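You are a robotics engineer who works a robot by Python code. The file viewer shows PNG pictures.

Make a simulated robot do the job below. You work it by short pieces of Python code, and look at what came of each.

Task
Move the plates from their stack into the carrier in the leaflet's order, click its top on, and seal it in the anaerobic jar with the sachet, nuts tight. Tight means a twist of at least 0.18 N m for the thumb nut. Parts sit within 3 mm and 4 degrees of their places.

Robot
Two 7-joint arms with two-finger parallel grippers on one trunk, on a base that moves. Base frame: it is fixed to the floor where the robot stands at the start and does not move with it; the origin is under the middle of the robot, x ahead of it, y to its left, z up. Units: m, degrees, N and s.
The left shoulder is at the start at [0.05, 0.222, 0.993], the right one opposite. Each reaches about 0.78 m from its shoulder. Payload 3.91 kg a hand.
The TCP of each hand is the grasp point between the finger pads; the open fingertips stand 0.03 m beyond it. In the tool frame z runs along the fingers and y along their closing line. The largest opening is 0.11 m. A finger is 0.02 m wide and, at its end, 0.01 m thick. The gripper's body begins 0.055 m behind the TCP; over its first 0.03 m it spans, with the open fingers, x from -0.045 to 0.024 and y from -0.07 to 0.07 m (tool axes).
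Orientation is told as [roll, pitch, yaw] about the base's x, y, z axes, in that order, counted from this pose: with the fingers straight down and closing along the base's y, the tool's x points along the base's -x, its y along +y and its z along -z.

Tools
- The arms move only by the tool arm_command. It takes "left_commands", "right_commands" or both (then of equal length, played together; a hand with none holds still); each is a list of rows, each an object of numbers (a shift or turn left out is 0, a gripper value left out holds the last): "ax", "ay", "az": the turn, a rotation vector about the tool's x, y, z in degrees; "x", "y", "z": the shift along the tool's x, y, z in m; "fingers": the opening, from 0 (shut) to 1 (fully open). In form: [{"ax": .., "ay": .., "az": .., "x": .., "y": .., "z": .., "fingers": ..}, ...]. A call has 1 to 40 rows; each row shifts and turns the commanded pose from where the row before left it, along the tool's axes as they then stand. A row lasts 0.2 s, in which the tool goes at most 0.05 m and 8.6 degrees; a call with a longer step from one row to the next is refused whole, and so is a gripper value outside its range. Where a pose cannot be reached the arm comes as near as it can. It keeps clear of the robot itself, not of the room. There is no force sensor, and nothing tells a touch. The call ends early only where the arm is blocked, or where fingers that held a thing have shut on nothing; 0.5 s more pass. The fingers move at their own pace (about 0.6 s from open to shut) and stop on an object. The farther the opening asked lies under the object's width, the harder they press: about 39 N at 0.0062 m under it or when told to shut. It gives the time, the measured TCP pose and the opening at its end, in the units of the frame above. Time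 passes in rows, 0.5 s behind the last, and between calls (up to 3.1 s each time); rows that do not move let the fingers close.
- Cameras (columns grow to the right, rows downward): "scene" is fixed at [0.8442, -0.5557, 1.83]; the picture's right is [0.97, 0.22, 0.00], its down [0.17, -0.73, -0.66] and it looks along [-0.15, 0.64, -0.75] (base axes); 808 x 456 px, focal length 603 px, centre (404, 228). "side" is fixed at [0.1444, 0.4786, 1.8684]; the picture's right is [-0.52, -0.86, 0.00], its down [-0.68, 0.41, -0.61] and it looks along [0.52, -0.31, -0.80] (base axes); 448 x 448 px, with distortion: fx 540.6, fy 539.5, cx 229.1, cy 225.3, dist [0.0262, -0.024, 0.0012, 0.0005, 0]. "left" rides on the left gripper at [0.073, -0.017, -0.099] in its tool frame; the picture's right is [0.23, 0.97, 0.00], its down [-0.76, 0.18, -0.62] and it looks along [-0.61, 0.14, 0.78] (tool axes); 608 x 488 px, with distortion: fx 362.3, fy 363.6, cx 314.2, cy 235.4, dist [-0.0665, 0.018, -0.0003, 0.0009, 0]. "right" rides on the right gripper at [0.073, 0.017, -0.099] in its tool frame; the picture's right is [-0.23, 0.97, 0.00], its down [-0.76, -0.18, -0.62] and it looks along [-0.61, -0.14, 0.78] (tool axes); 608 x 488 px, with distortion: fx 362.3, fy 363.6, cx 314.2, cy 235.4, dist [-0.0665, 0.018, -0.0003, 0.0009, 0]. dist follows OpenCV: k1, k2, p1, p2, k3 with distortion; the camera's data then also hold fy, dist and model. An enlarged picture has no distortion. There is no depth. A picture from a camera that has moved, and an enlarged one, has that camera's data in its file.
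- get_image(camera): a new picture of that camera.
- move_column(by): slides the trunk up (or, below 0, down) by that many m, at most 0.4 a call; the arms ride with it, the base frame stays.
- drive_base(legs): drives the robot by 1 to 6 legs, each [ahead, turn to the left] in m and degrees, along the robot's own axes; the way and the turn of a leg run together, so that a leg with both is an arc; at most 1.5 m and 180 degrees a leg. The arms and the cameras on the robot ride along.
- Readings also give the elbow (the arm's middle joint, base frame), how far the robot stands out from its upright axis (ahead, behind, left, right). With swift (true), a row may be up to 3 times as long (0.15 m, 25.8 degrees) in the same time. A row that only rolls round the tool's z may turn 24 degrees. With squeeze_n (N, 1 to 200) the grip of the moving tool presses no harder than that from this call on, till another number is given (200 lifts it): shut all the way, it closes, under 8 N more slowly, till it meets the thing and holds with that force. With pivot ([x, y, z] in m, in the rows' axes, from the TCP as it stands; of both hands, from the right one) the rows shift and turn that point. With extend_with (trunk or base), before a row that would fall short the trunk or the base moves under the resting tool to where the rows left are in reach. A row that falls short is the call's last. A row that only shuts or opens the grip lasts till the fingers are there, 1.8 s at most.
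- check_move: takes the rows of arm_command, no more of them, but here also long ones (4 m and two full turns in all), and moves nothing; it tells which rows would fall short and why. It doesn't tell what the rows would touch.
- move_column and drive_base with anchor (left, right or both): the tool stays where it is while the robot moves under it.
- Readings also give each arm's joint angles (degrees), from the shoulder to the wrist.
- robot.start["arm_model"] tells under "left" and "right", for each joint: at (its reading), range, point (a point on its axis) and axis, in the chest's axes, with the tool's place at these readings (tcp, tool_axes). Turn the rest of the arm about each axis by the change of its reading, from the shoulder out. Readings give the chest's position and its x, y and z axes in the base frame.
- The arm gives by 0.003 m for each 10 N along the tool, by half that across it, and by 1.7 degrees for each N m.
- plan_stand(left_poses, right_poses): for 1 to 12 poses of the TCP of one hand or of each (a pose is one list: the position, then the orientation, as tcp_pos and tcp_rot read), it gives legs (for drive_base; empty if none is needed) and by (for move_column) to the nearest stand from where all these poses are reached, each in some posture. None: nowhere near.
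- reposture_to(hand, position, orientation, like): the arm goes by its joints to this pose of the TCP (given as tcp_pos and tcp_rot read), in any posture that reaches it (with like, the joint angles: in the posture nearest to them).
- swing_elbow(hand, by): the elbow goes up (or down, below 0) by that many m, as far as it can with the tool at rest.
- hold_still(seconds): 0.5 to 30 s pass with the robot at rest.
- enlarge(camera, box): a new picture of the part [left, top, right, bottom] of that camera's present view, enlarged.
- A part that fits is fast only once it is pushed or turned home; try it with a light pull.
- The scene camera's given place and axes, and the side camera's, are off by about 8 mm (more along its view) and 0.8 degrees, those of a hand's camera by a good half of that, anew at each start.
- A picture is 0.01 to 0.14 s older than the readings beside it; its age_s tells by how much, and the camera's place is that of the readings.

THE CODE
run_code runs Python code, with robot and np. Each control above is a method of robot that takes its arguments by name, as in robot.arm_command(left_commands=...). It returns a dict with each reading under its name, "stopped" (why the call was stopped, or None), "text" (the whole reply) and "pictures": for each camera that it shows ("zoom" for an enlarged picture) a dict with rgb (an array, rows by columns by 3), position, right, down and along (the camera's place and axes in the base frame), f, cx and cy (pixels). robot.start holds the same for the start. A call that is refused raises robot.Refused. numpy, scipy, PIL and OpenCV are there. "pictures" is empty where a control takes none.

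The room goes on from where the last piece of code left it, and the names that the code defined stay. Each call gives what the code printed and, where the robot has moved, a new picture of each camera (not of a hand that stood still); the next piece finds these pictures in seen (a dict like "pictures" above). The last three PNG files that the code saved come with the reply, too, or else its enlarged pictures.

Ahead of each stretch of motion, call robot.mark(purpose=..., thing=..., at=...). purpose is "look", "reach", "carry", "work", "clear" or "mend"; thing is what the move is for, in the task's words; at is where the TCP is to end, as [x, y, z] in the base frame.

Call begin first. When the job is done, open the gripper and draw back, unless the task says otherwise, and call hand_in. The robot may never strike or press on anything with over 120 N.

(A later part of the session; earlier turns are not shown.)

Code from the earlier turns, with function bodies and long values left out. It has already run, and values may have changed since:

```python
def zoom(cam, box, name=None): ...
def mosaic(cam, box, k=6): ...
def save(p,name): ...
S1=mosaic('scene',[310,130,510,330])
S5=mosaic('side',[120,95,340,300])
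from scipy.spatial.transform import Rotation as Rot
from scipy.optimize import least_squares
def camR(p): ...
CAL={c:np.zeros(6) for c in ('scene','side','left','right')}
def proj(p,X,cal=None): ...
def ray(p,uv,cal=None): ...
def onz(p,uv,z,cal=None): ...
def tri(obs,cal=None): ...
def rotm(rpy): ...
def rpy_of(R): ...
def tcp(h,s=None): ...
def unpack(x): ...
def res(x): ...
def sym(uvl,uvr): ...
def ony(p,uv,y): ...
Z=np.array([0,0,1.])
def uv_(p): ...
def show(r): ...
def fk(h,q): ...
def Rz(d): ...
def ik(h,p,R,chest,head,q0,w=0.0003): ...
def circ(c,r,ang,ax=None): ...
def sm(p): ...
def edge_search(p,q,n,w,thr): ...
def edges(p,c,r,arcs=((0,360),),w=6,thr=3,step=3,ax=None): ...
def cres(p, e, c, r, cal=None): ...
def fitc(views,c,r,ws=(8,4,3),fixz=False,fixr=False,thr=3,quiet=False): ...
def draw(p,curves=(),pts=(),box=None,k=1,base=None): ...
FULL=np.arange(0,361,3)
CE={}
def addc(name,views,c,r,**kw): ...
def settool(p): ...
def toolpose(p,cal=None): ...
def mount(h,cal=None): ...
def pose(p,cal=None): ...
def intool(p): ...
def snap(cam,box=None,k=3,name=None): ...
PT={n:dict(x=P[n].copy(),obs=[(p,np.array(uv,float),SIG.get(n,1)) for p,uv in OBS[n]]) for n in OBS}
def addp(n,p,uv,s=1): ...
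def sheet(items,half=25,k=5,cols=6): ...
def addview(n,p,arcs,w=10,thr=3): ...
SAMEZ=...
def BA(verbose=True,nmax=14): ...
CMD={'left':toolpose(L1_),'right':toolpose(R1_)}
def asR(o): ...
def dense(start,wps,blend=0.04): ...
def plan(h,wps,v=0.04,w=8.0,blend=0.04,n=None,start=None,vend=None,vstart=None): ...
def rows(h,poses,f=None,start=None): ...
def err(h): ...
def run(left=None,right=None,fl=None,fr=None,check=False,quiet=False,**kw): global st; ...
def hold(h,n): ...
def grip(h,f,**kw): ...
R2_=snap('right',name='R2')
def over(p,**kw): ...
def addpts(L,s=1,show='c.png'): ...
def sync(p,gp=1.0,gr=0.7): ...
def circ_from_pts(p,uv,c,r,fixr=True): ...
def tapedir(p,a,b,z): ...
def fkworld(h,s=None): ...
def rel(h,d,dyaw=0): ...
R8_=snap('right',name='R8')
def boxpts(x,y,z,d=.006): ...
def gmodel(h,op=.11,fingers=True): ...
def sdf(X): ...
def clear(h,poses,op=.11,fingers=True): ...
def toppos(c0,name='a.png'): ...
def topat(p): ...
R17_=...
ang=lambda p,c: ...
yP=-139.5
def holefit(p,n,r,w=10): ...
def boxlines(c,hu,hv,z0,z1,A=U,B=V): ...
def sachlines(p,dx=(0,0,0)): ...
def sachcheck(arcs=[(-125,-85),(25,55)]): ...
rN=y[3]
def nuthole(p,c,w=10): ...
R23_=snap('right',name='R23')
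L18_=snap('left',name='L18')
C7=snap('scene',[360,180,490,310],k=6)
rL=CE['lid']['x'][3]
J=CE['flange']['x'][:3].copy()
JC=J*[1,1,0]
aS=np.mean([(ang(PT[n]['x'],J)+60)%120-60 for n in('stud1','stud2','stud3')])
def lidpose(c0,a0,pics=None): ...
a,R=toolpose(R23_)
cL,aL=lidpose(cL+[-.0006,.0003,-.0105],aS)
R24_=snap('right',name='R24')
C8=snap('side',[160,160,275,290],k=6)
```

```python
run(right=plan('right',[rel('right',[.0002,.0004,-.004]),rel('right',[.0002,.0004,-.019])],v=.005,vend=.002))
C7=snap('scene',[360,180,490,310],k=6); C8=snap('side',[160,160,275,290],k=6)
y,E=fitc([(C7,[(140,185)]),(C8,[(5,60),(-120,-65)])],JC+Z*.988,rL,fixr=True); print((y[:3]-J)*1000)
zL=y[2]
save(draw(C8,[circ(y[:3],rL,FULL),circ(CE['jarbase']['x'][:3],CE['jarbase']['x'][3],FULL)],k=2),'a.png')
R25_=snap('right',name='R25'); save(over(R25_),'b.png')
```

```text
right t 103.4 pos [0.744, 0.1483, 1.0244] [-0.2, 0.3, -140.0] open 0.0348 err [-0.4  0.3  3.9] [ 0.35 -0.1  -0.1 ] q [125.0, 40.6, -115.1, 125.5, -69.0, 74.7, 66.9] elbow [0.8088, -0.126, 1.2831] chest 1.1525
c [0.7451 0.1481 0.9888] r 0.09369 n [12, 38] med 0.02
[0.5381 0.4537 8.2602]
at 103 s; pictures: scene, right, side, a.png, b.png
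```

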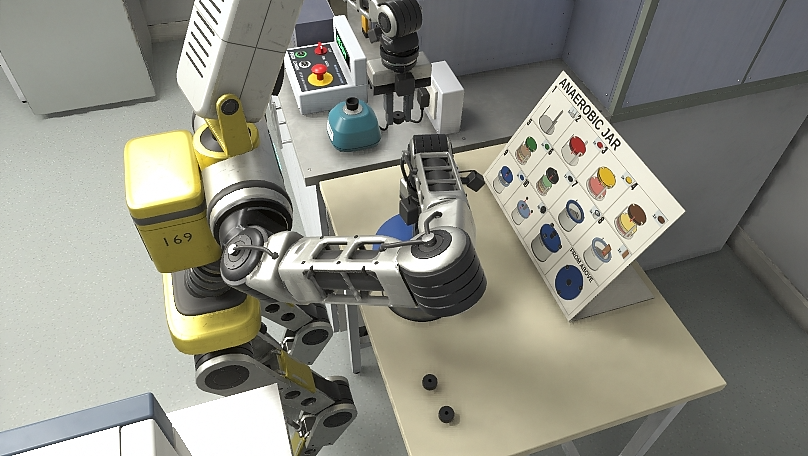

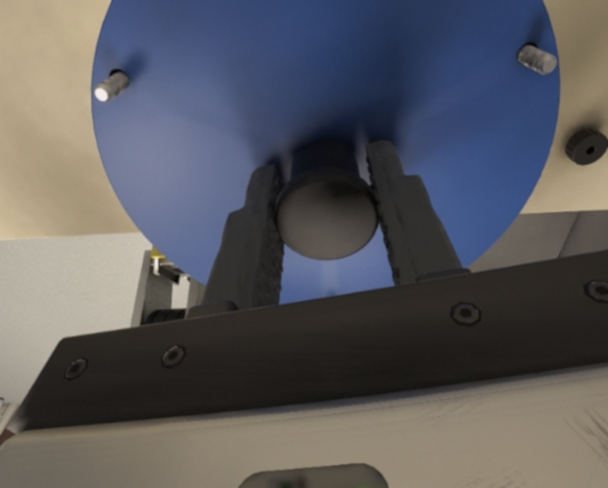

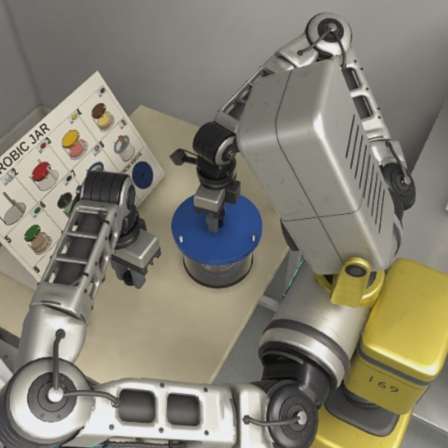

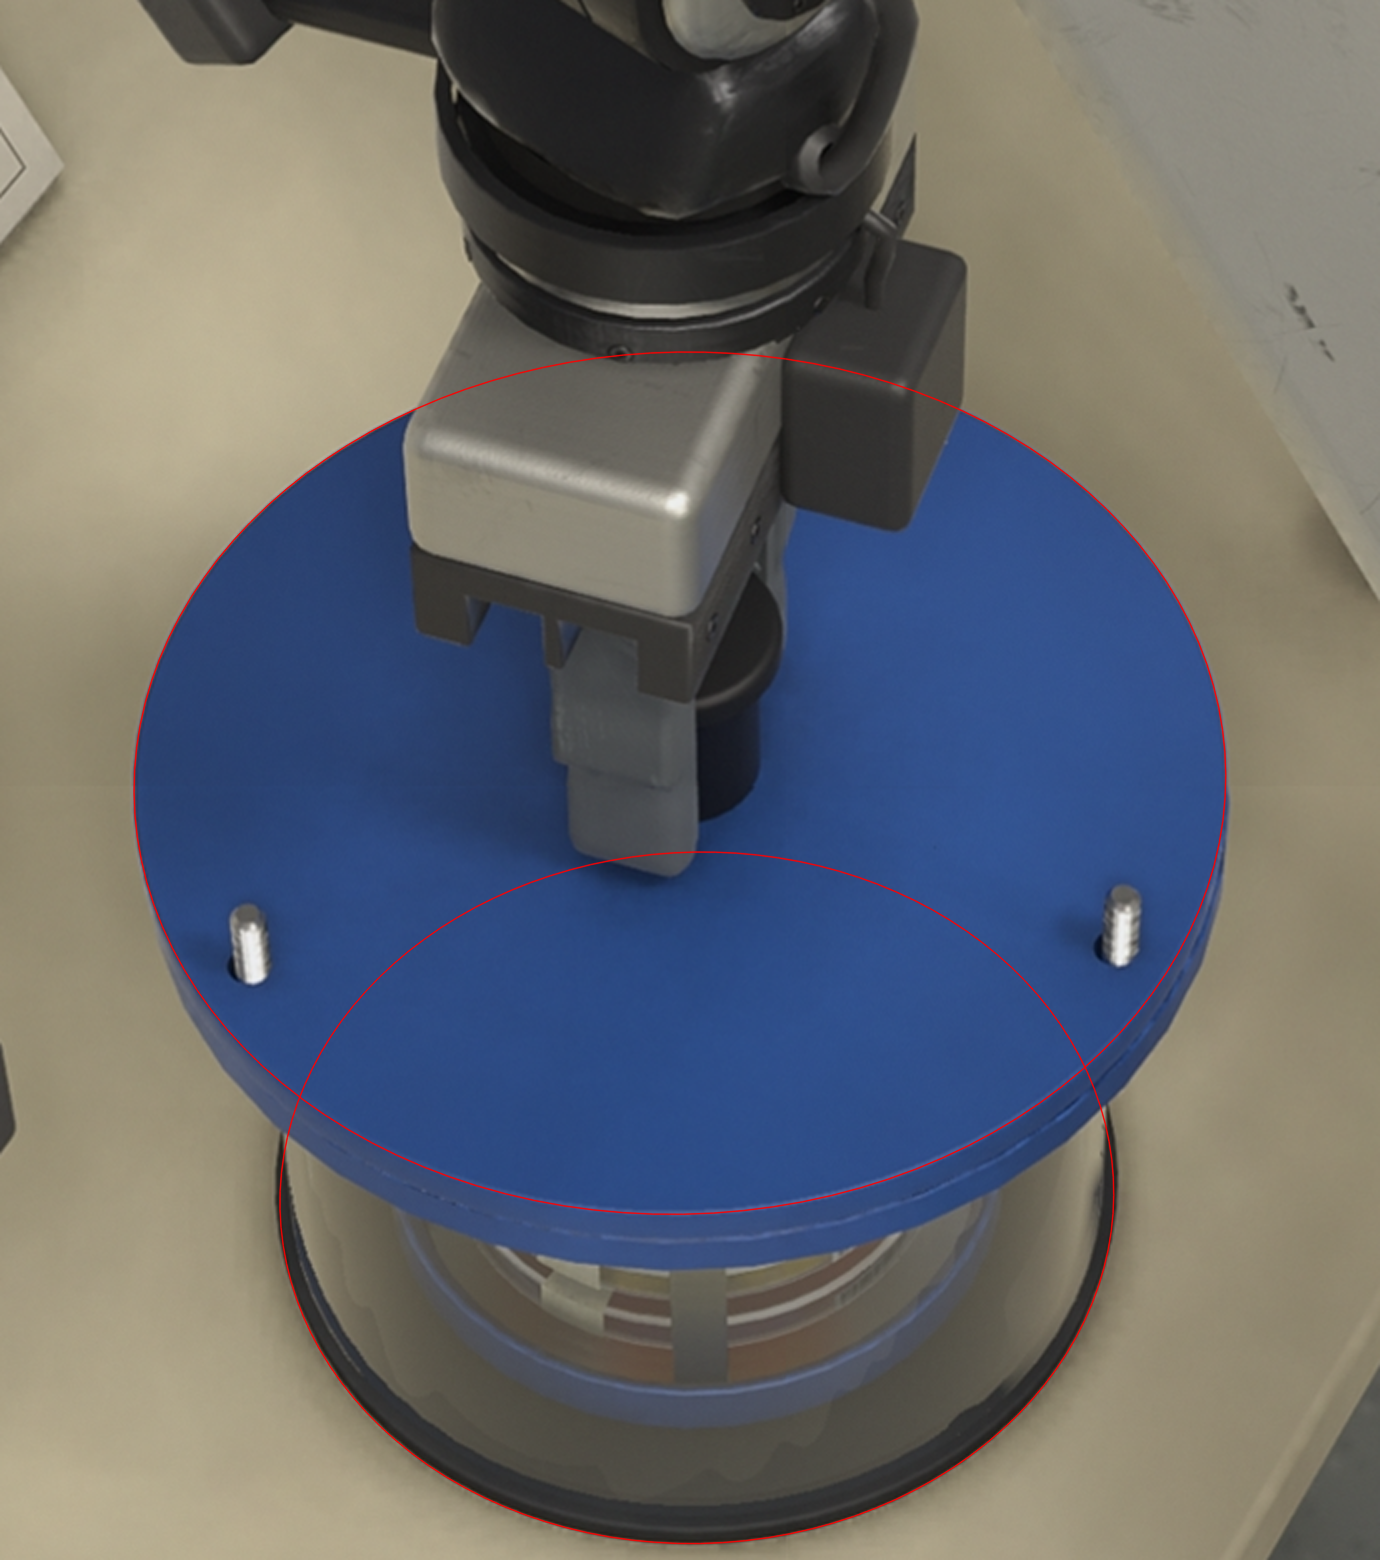

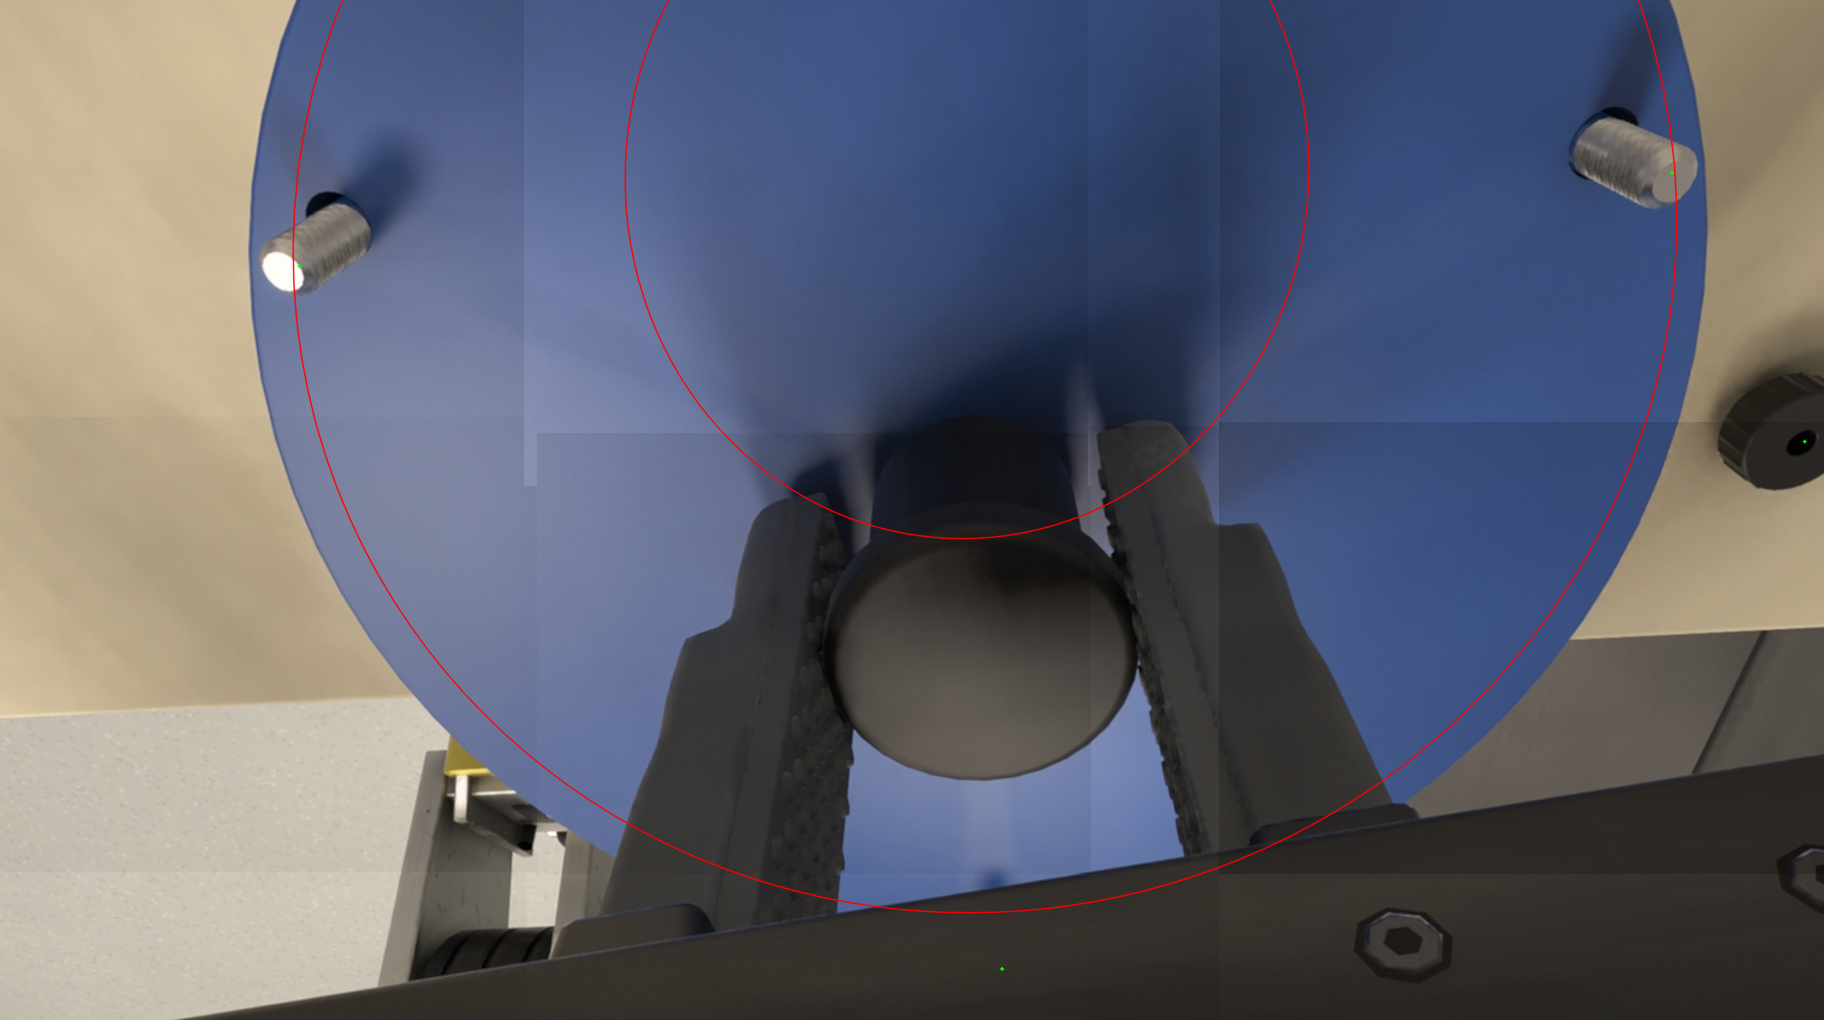

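```python
addc('lidJ',[(C7,[(140,185)]),(C8,[(5,60),(-120,-65)])],y[:3],rL)
addview('lidJ',R25_,[(-75,-20),(80,150)],w=12)
T=intool(L18_); y,E=fitc([(T,[(130,230)])],[0,0,.0172],rN,ws=(10,4,3),fixr=True,fixz=True)
y2,E=fitc([(T,[(0,360)])],[0,0,.0172],.0034,ws=(8,4,3),fixz=True,thr=1); nL=y2[:3].copy()
robot.mark(purpose='clear',thing='jar lid',at=[float(JC[0]),float(JC[1]),1.09])
run(right=[rel('right',[0,0,.003])]*3,fr={0:.55})
NA=PT['nutA']['x']*[1,1,0]; NB=PT['nutB']['x']*[1,1,0]
ST={k+1:circ(JC,.084,aS+a) for k,a in enumerate((240,120,0))}; print(ST)
pr=plan('right',[(JC+Z*1.10,yP+5,.03),(NA+Z*1.09,-50,.06),(NA+Z*.93,-30)],v=.04,w=8.4)
pl=plan('left',[([.665,.34,1.12],0,.03),(ST[2]+Z*1.11,100,.02),(ST[2]+Z*1.066,112)],v=.03,w=8.4)
print(len(pl),len(pr),min(np.linalg.norm(pr[min(i,len(pr)-1)][0][:2]-pl[i][0][:2]) for i in range(len(pl)))); clear('right',pr[3:],.06); clear('left',pl,.03)
robot.mark(purpose='carry',thing='thumb nut',at=[float(ST[2][0]),float(ST[2][1]),1.035])
run(left=pl,right=pr,fr={8:.42})
L19_=snap('left',name='L19'); save(over(L19_),'a.png')
R26_=snap('right',name='R26')
C7=snap('scene',[360,150,490,300],k=6); C8=snap('side',[140,160,275,310],k=6)
save(np.hstack([over(C7),over(C8)]),'c.png')
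```

```text
lidJ c [0.7451 0.1481 0.9886] r 0.09377 n [12, 38] med 0.03
lidJ shift mm [-0.05  1.05  0.    0.  ] 37 med 1.27
c [0.0005 0.0002 0.0172] r 0.01297 n [34] med 0.05
c [0.0003 0.0002 0.0172] r 0.0034 n [120] med 0.25
right t 104.1 pos [0.744, 0.1477, 1.0245] [-0.1, 0.3, -140.0] open 0.0608 err [-0.4 -0.3  1. ] [ 0.27 -0.17 -0.1 ] q [125.1, 40.6, -115.0, 125.5, -68.8, 74.8, 66.9] elbow [0.8088, -0.126, 1.2831] chest 1.1523
{1: array([0.6721, 0.1051, 0.    ]), 2: array([0.744 , 0.2316, 0.    ]), 3: array([0.8176, 0.1061, 0.    ])}
24 20 0.2373119581436405
{'leaflet': 238, 'flange': 46, 'stud': 69, 'table': 41}
{'leaflet': 233, 'flange': 56, 'stud': 36, 'table': 178}
left t 109.3 pos [0.7429, 0.2311, 1.0657] [0.0, 0.0, 112.0] open 0.0249 err [-1.1 -0.5 -0.3] [0. 0. 0.] q [135.1, -3.8, -121.1, 89.3, 140.8, -66.6, 149.9] elbow [0.5211, 0.386, 1.3561] chest 1.1528
right t 109.3 pos [0.801, -0.0547, 0.9297] [0.1, 0.1, -30.0] open 0.0457 err [ 0.6 -0.3 -0.3] [ 0.14  0.04 -0.  ] q [109.3, 92.6, -116.8, 135.5, -96.0, 85.3, -75.8] elbow [0.7051, -0.3256, 1.1443] chest 1.1528
at 109 s; pictures: scene, right, left, side, a.png, c.png
```

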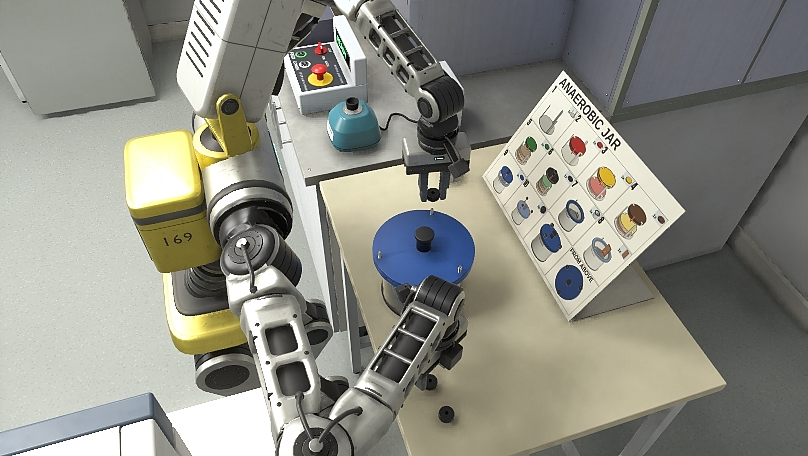

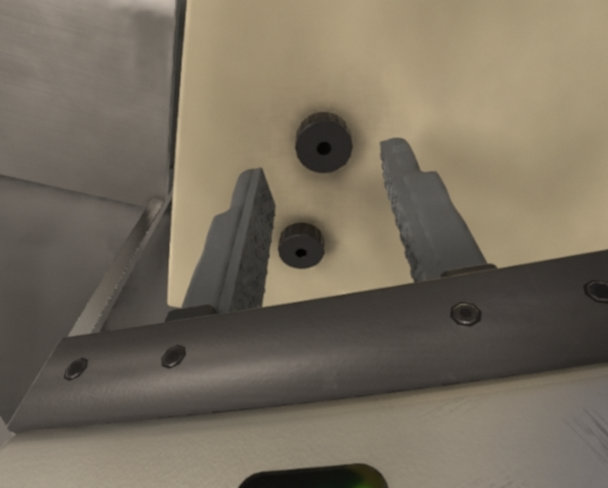

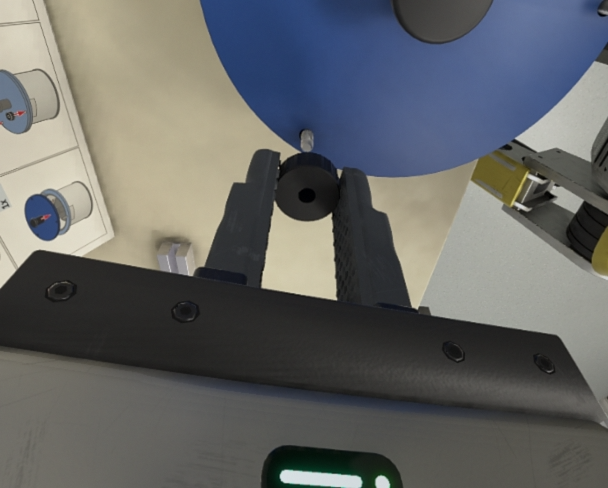

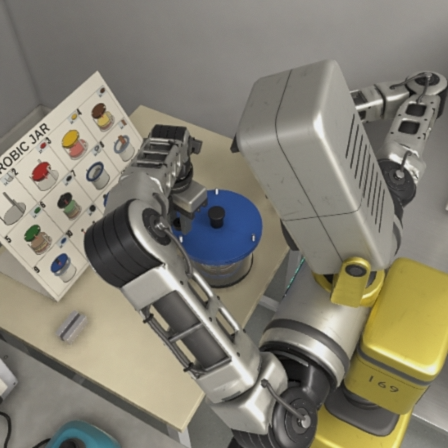

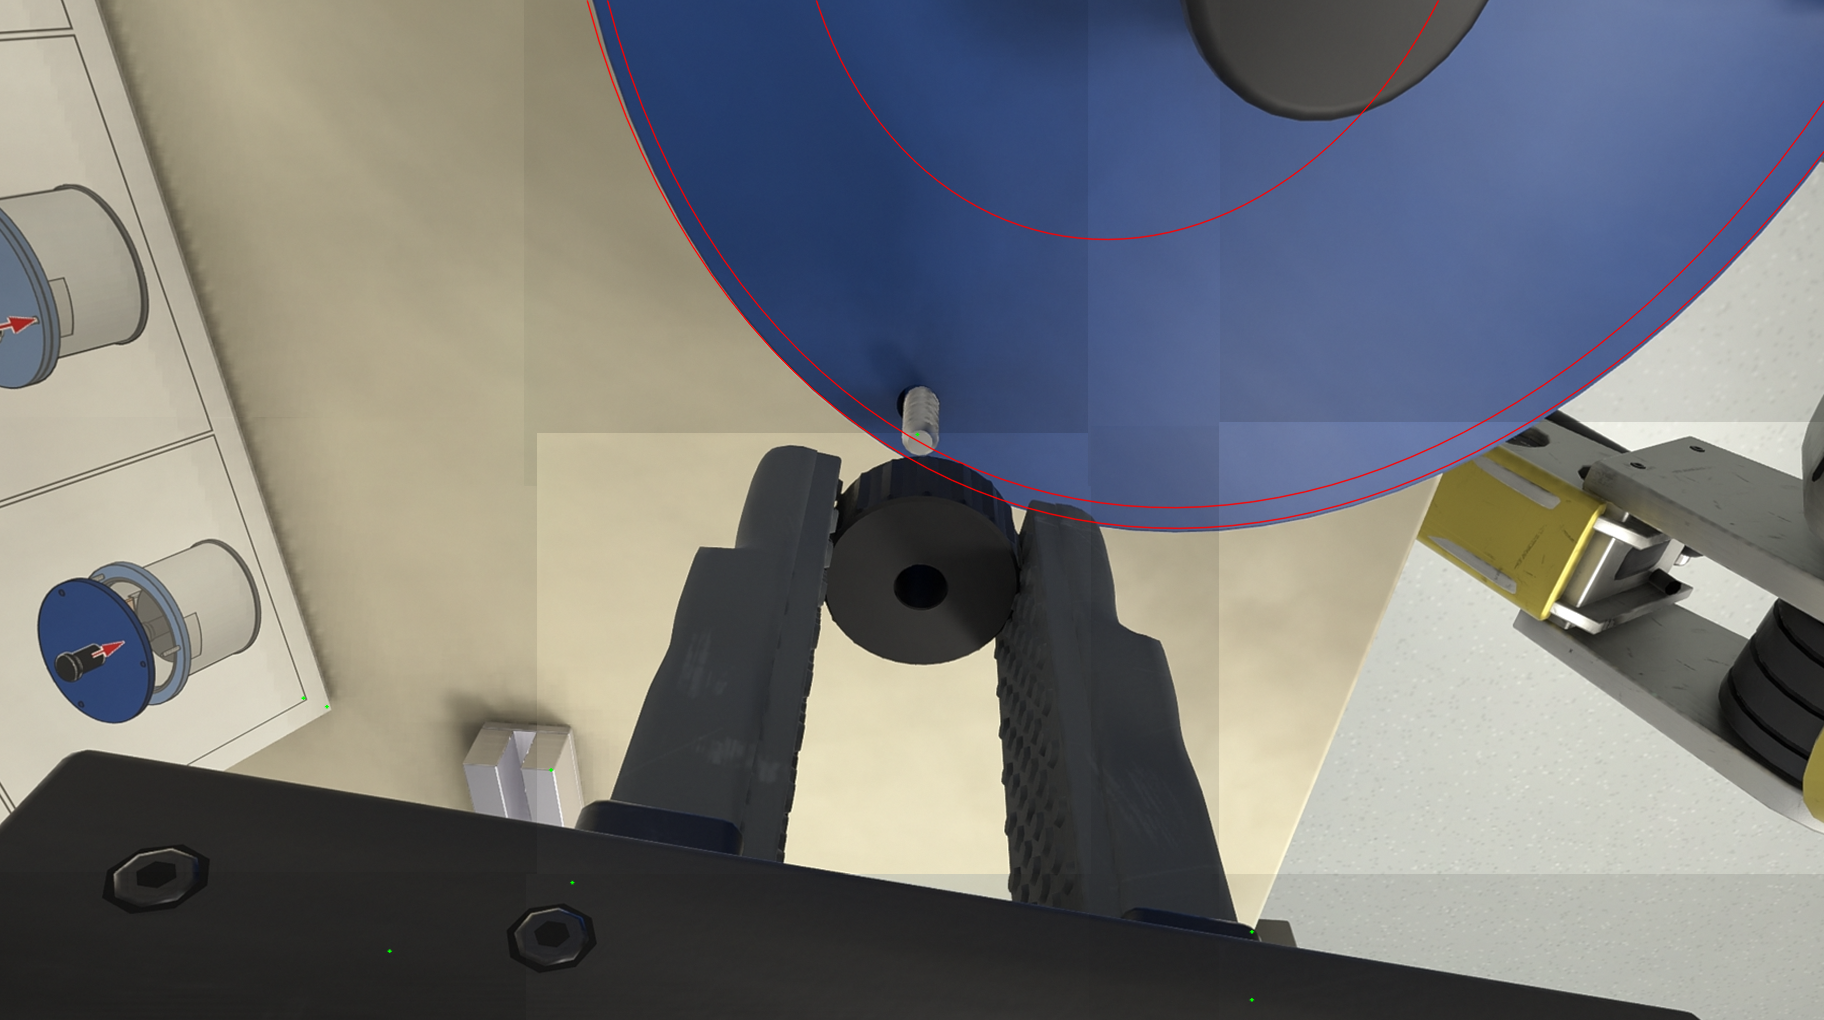

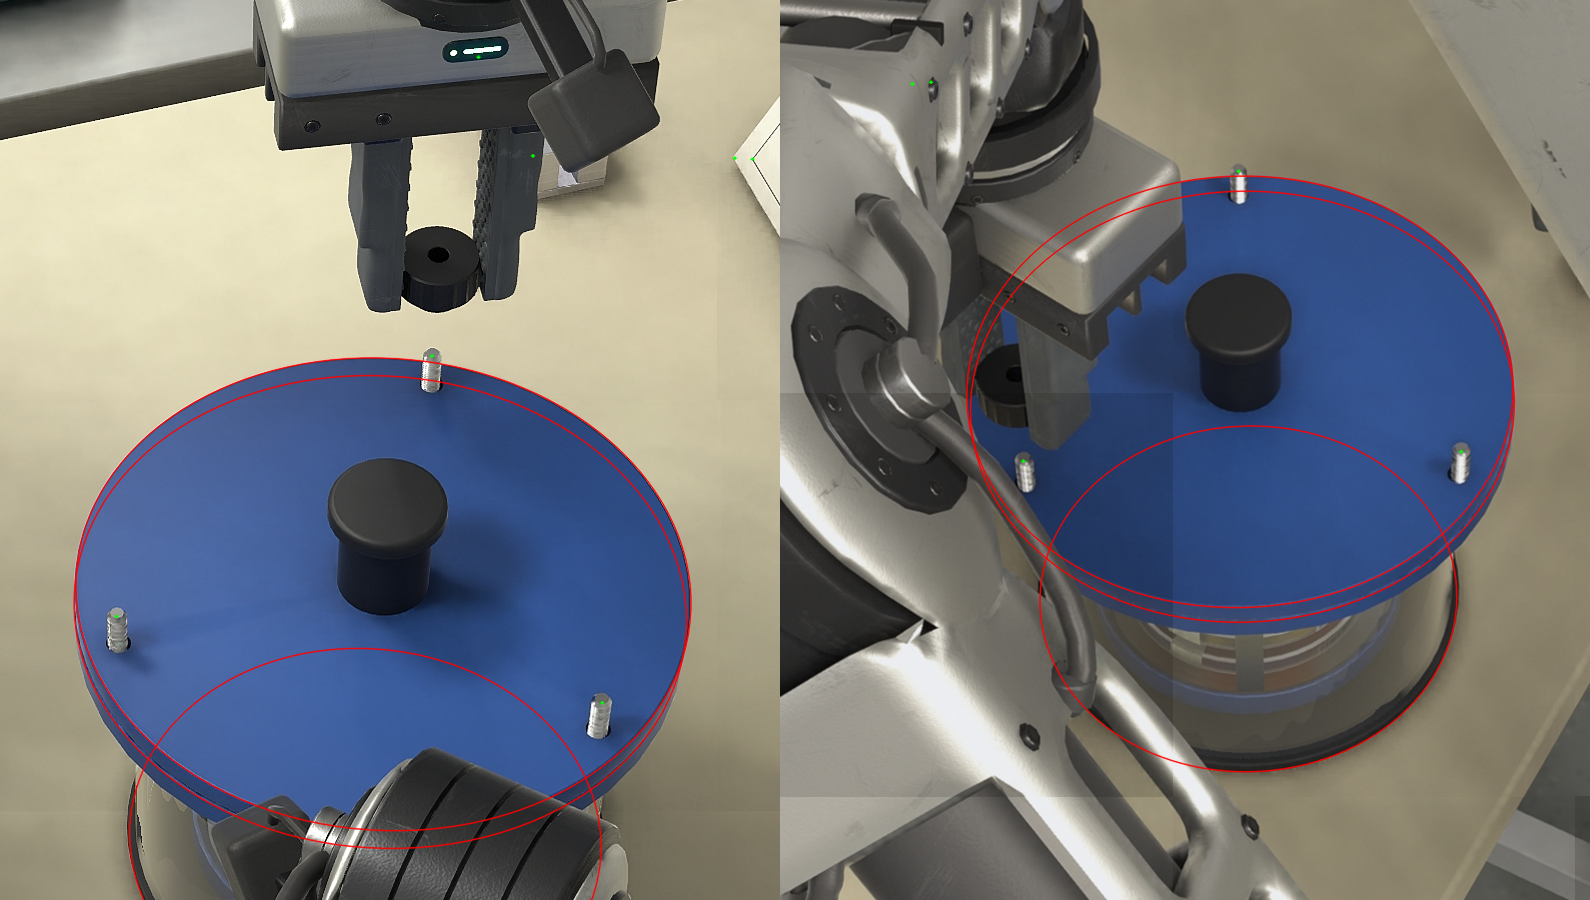

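```python
CE['flange']['gone']=True
CE['lidJ']['obs']=[]
addview('lidJ',C7,[(20,80),(100,190)],w=5); addview('lidJ',C8,[(-125,-40)],w=5); addview('lidJ',L19_,[(20,85),(125,185)],w=10)
addpts([('tip2',L19_,(920.5,440.5)),('tip2',R25_,(282.5,271.5)),('tip2',C7,(432,353)),('tip2',C8,(243,457)),('tip2',R17_,(901,59)),
        ('tip3',R25_,(1673,181)),('tip3',C7,(602,699)),('tip3',C8,(458.5,169)),('tip3',R17_,(1506,747)),('tip3',R8_,(1047.5,584)),
        ('tip1',C7,(116.5,613)),('tip1',C8,(681,447.5)),('tip1',R17_,(640,896)),('tip1',R2_,(601,378)),
        ('n2h',C7,(438,255)),('n2h',L19_,proj(intool(L19_),nL)),('n2h',C8,(236,374),2),
        ('frL',L19_,(305.5,699.5)),('nutA',R25_,(1801,442.5))],show='a.png')
SAMEZ.append(['tip1','tip2','tip3'])
for n in('nutA','nutB'): addp(n,R26_,nuthole(R26_,PT[n]['x']),.8)
BA(False); PT['n2h']['gone']=True
for n in('tip1','tip2','tip3','n2h'): print(n,PT[n]['x'],[np.round(proj(p,PT[n]['x'])-uv,1) for p,uv,s in PT[n]['obs']])
a,R=toolpose(L19_); print('nut in tool',R.T@(PT['n2h']['x']-a)*1000,'off',(PT['tip2']['x']-PT['n2h']['x'])*1000,rpy_of(R),CE['lidJ']['x'],CE['flange']['x'])
```

```text
lidJ shift mm [-0.14 -0.47  0.36  0.  ] 50 med 0.02
lidJ shift mm [-0.14 -0.04  0.    0.  ] 29 med 0.03
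lidJ shift mm [-1.03  0.21 -0.   -0.  ] 34 med 0.26
hole r 0.00337 120
hole r 0.00328 120
cost 332.2 it 2 bad [(('hold2', 'side', None), 2.6)] FG [0.0096 0.0556 0.0296]
tip1 [0.6721 0.1051 1.0039] [array([-0.1, -0. ]), array([0.4, 0. ]), array([0.2, 0.1]), array([ 0.4, -0.2])]
tip2 [0.7439 0.2318 1.0039] [array([-0.6,  0.6]), array([0.4, 0.1]), array([ 0.3, -0.7]), array([-0.4,  0.2]), array([-0. ,  0.5])]
tip3 [0.8176 0.106  1.0038] [array([-0.1, -0.2]), array([-0.5, -0.2]), array([-0.1, -0.9]), array([-0.7,  0.6]), array([0.7, 0.6])]
n2h [0.7435 0.231  1.0483] [array([ 0.3, -0.3]), array([ 0.2, -0.1]), array([-0.5,  0.6])]
nut in tool [ 0.3856  0.1589 17.1186] off [  0.4013   0.8583 -44.3862] [ -0.041    0.0797 112.0164] [0.7448 0.1482 0.9886 0.0939] [0.7445 0.1477 0.9806 0.0938]
at 109 s; pictures: a.png
```

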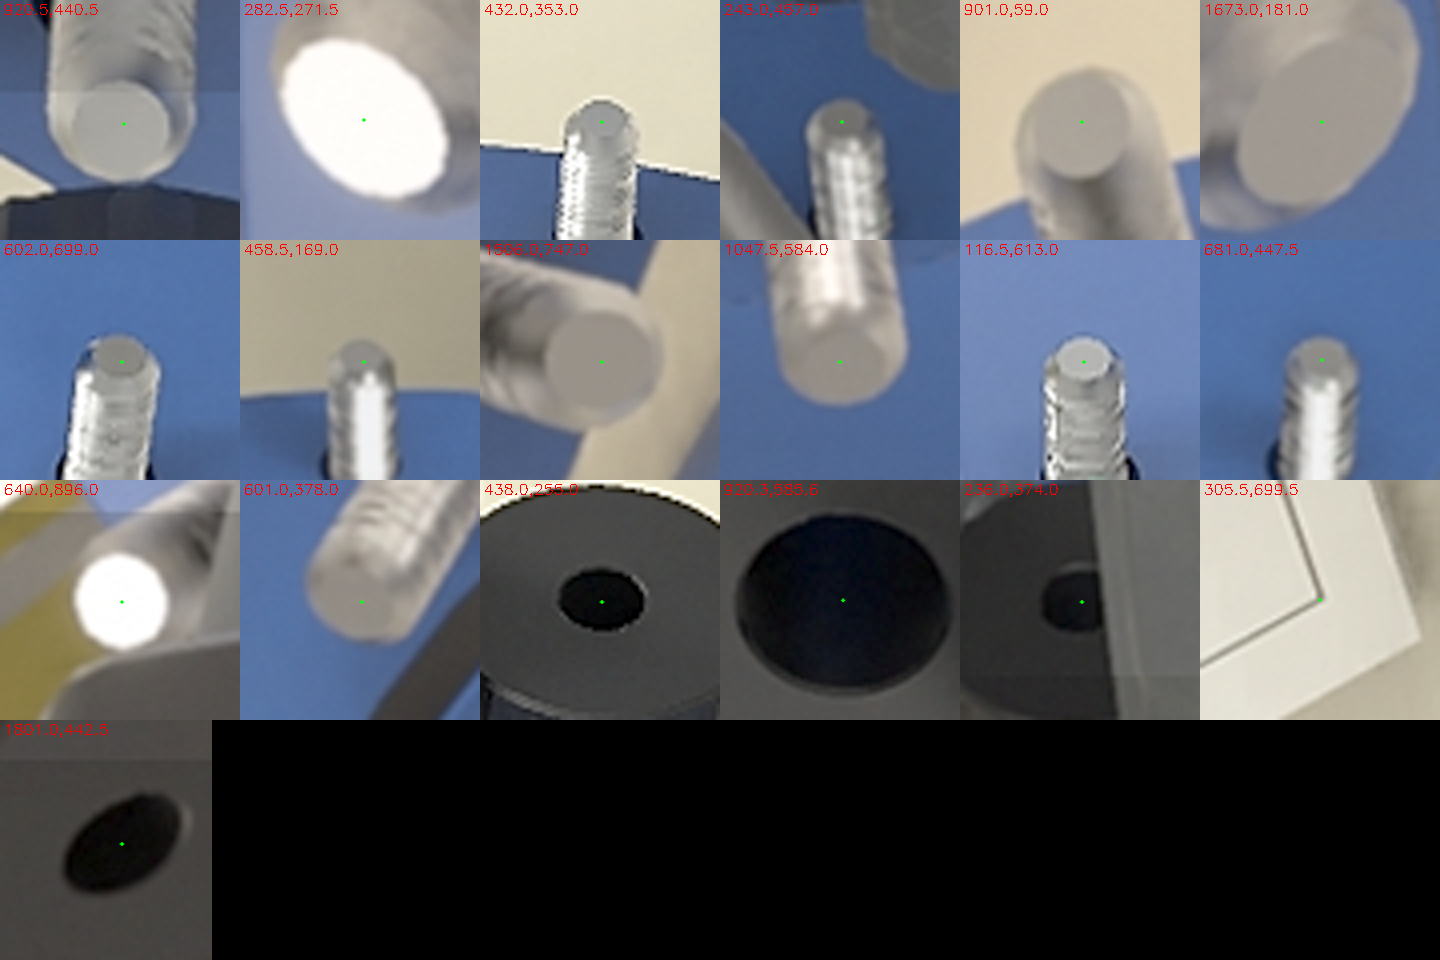

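```python
def isblue(p,q):
    I=sm(p); H,W=I.shape[1:]; q=np.round(q).astype(int); ok=(q[:,0]>3)&(q[:,0]<W-3)&(q[:,1]>3)&(q[:,1]<H-3)
    v=I[:,q[:,1].clip(0,H-1),q[:,0].clip(0,W-1)]; return ok&(v[2]>v[0]*1.3+8),ok&(v[2]<v[0]*1.1+4)&(v.mean(0)>95)
def lidedges(p,w=14):
    x=CE['lidJ']['x']; A=np.arange(0,360,2.); o=pose(p)[0]
    C=circ(x[:3],x[3],A); n=(C-x[:3])/x[3]
    ok=(((o-C)*n).sum(1)<-.005)&(((C-o)@pose(p)[1][:,2])>.03)
    ok&=isblue(p,proj(p,circ(x[:3],x[3]-.003,A)))[0]&isblue(p,proj(p,circ(x[:3],x[3]+.003,A)))[1]
    ok&=np.roll(ok,1)&np.roll(ok,-1)
    if ok.sum()<4: return np.zeros((0,2))
    return edges(p,x[:3],x[3],[(a,a+1) for a in A[ok]],w,step=2)
def locate(h,name=None,pts=()):
    p=snap(h,name=name); e=lidedges(p); x=CE['lidJ']['x']; k=p['key']
    def f(y):
        c={h:CAL[h],k:y}
        return np.concatenate([y/np.array([.0007]*3+[.0013]*3)]+([cres(p,e,x[:3],x[3],c)/1.5] if len(e) else []))
    s=least_squares(f,np.zeros(6),x_scale=.001,loss='soft_l1'); CAL[k]=s.x
    print('rim pts',len(e),'corr',np.round(s.x[:3]*1000,2),np.round(np.degrees(s.x[3:]),2),'med',np.round(np.median(abs(s.fun[6:]))*1.5,2) if len(e) else None)
    return p
def nutat(h,n,top,yaw):
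    # commanded pose from the present one that moves the nut's top by 'top' and turns about the nut's axis
    p,R=CMD[h]; R2=Rz(yaw)@R
    return (p+R@n+np.array(top)-R2@n,R2)
def nutview(h,n,tip,name='a.png'):
    p=locate(h); a,R=toolpose(p); w=a+R@n; T=PT[tip]['x']
    print('nut top - tip (mm)',np.round((w-T)*1000,2),'nut top over lid',round((w[2]-CE['lidJ']['x'][2])*1000,2),'tool-cmd',np.round((a-CMD[h][0])*1000,2),np.round(np.degrees(Rot.from_matrix(R@CMD[h][1].T).as_rotvec()),2))
    ims=[]
    for cam,ref in(('scene',robot.start['pictures']['scene']),('side',robot.start['pictures']['side'])):
        q=proj(dict(ref,cam=cam),T); Q=snap(cam,[int(q[0])-25,int(q[1])-30,int(q[0])+25,int(q[1])+20],k=6)
        ims.append(draw(Q,[circ(w,.0034,FULL),circ(CE['lidJ']['x'][:3],CE['lidJ']['x'][3],FULL),np.array([T,T+Z*(w[2]-T[2])])],k=2.5))
    im=np.hstack(ims); save((255*(im/255.)**.75).astype(np.uint8),name)
    return p,w
nL=np.array([.00035,.00016,.0171])
d=PT['tip2']['x']+Z*.0185-PT['n2h']['x']; d[:2]*=.8
run(left=plan('left',[nutat('left',nL,d,16)],v=.01,vend=.002))
p,w=nutview('left',nL,'tip2')
```

```text
left t 110.6 pos [0.7438, 0.2314, 1.0418] [0.0, -0.1, 128.0] open 0.0249 err [-0.4 -0.9  1.7] [ 0.08  0.06 -0.  ] q [135.9, -6.6, -125.9, 90.6, 143.9, -61.1, 163.7] elbow [0.5286, 0.3755, 1.354] chest 1.1523
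rim pts 32 corr [ 0.25  0.   -0.7 ] [ 0.01 -0.01  0.  ] med 0.2
nut top - tip (mm) [ 0.56 -0.99 19.66] nut top over lid 35.01 tool-cmd [ 0.19 -1.07  0.56] [ 0.02 -0.04 -0.03]
at 111 s; pictures: scene, left, side, a.png
```

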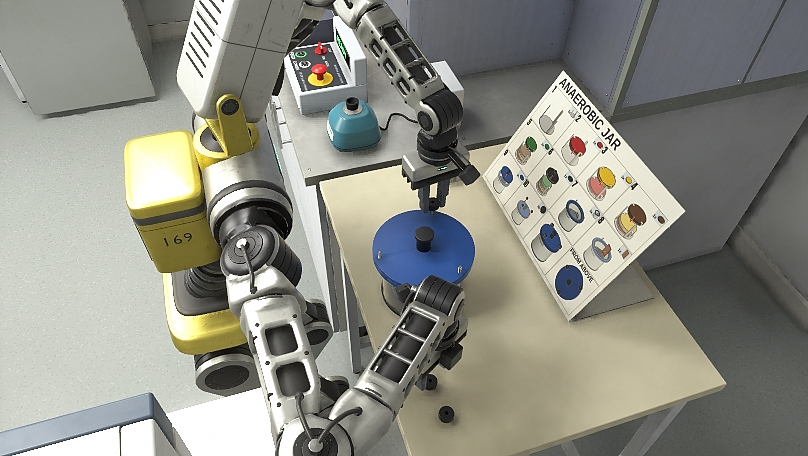

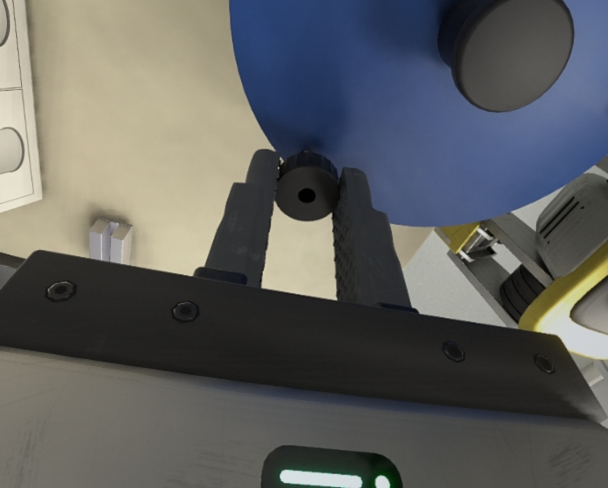

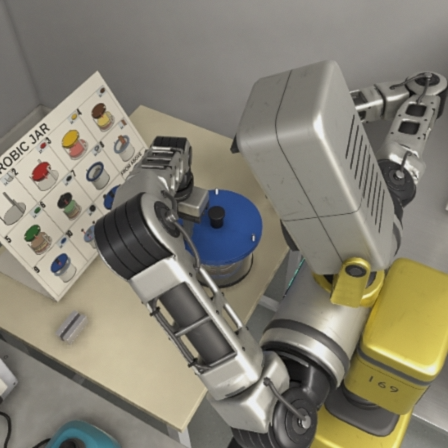

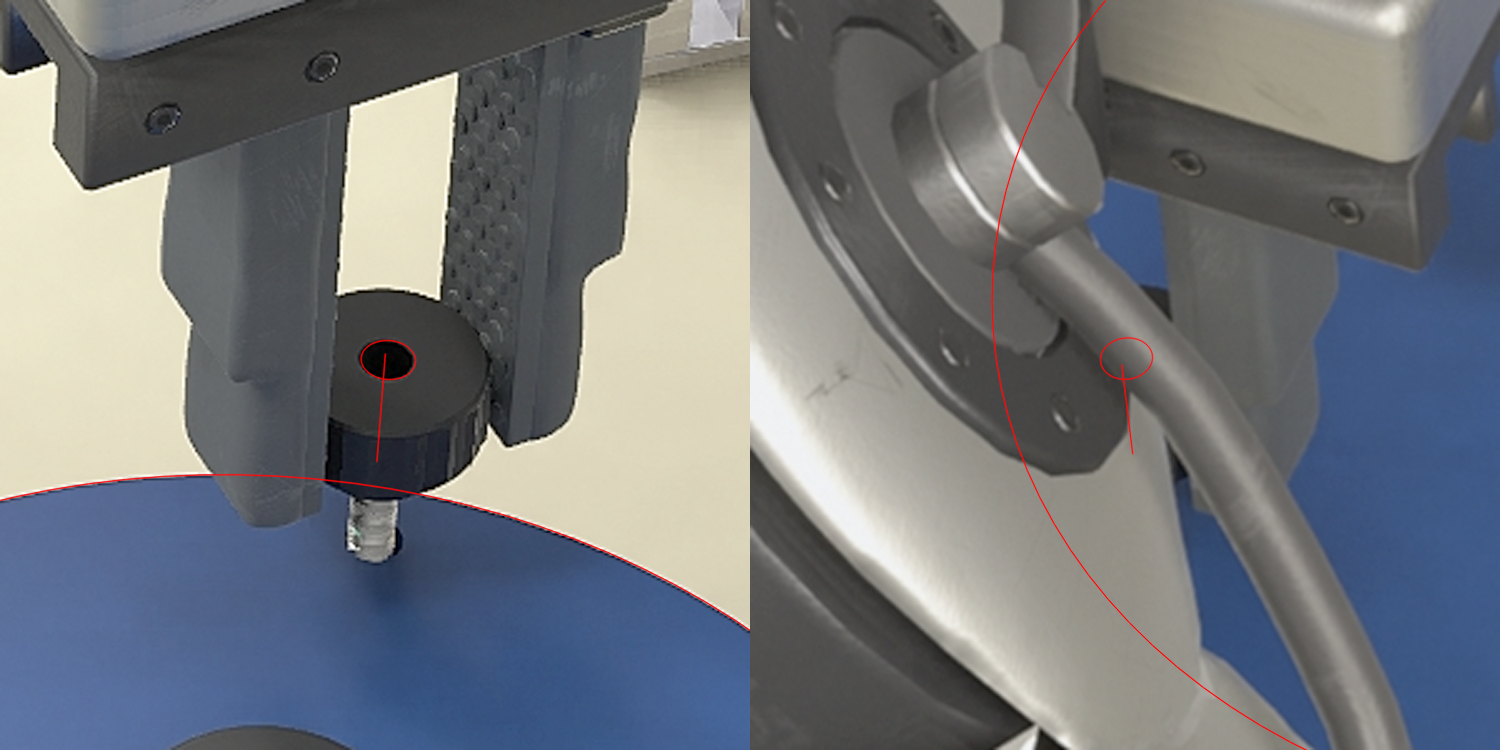

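```python
dxy=(PT['tip2']['x']-w)*[1,1,0]*.9
run(left=[nutat('left',nL,dxy-Z*.001,0),nutat('left',nL,dxy-Z*.003,0),nutat('left',nL,dxy-Z*.005,0),nutat('left',nL,dxy-Z*.007,0)])
p,w=nutview('left',nL,'tip2')
```

```text
left t 111.8 pos [0.7427, 0.2329, 1.033] [0.0, -0.1, 127.9] open 0.0249 err [-1.  -0.3 -0.1] [ 0.08  0.06 -0.1 ] q [135.2, -6.7, -126.3, 91.1, 143.4, -60.1, 164.0] elbow [0.5262, 0.3729, 1.3544] chest 1.1523
rim pts 27 corr [ 0.94 -0.38  0.42] [-0.02  0.    0.01] med 0.31
nut top - tip (mm) [-0.09  0.14 12.09] nut top over lid 27.43 tool-cmd [ 0.05 -0.82 -0.02] [-0.   -0.03 -0.08]
at 112 s; pictures: scene, left, side, a.png
```

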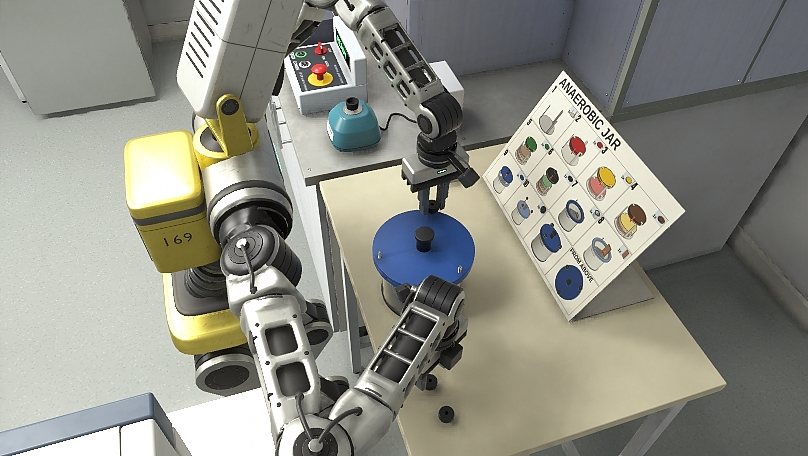

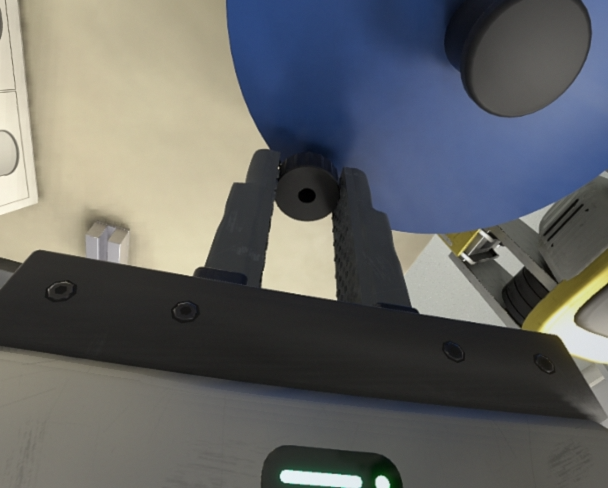

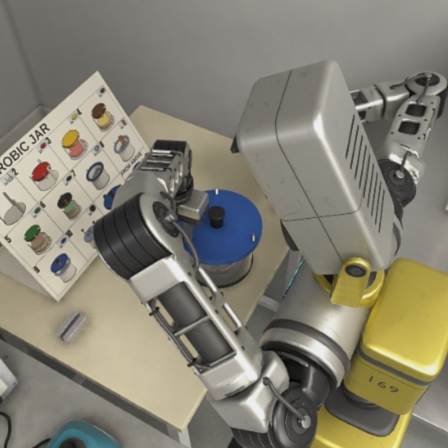

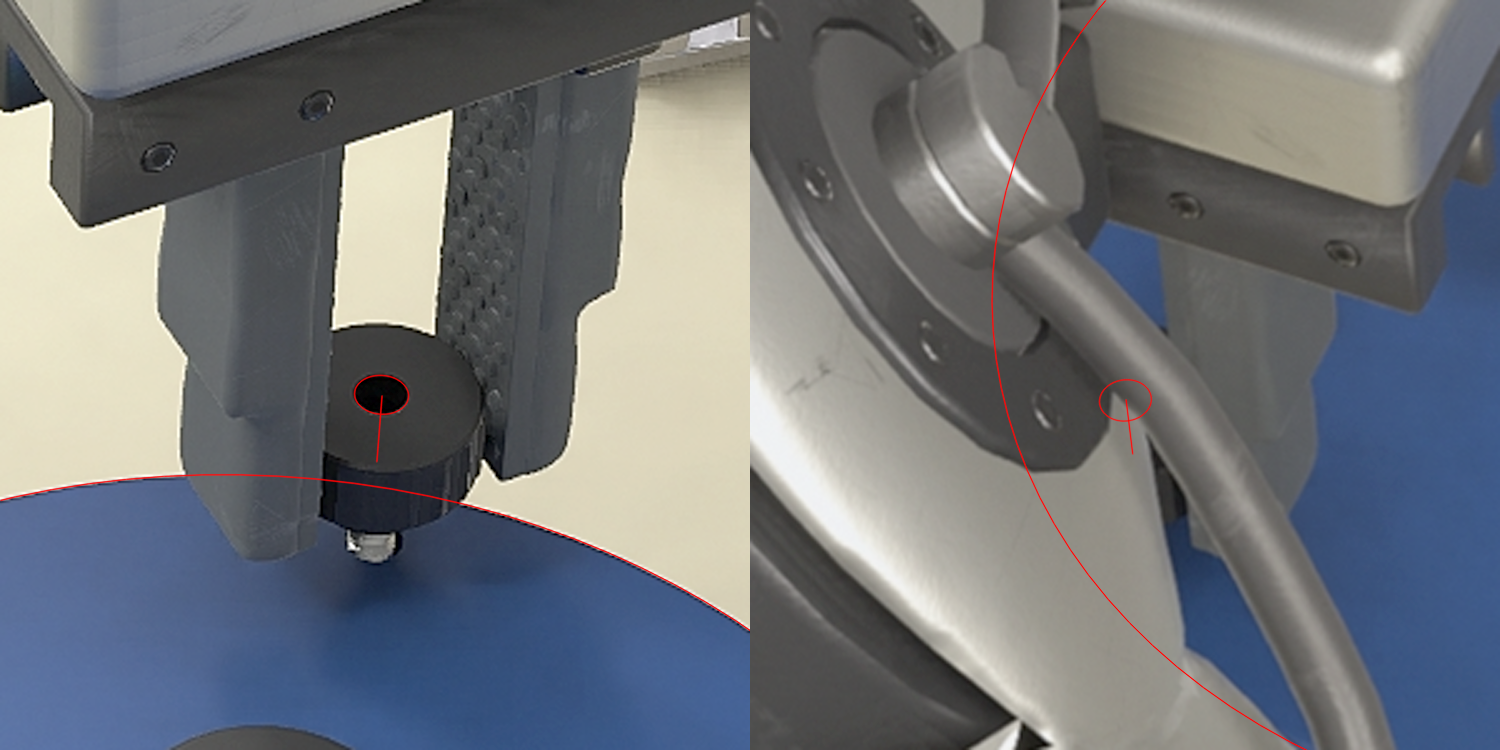

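```python
run(left=[nutat('left',nL,-Z*.002,0),nutat('left',nL,-Z*.004,0),nutat('left',nL,-Z*.0055,0)])
p,w=nutview('left',nL,'tip2')
if (toolpose(p)[0]-CMD['left'][0])[2]<.0009:
    run(left=[nutat('left',nL,-Z*.002,0),nutat('left',nL,-Z*.004,0)])
    p,w=nutview('left',nL,'tip2','b.png')
```

```text
left t 112.6 pos [0.7435, 0.2316, 1.029] [0.0, -0.1, 127.9] open 0.0249 err [-0.2 -1.6  1.4] [ 0.08  0.06 -0.1 ] q [134.7, -7.0, -126.6, 91.3, 143.0, -59.5, 164.2] elbow [0.5314, 0.3752, 1.3508] chest 1.1523
rim pts 35 corr [ 0.78  0.71 -0.8 ] [ 0.02 -0.02  0.01] med 0.17
nut top - tip (mm) [ 0.29 -0.31  7.31] nut top over lid 22.65 tool-cmd [ 0.42 -1.28  0.7 ] [ 0.02 -0.04 -0.12]
left t 113.2 pos [0.7435, 0.2316, 1.029] [0.0, -0.1, 127.9] open 0.0249 err [-0.2 -1.6  5.4] [ 0.08  0.06 -0.1 ] q [134.6, -7.0, -126.6, 91.2, 142.9, -59.5, 164.2] elbow [0.5292, 0.374, 1.3515] chest 1.1525
rim pts 24 corr [ 0.81  0.69 -0.82] [ 0.02 -0.02  0.01] med 0.18
nut top - tip (mm) [ 0.29 -0.3   7.3 ] nut top over lid 22.64 tool-cmd [ 0.42 -1.27  4.7 ] [ 0.   -0.06 -0.12]
at 113 s; pictures: scene, left, side, a.png, b.png
```

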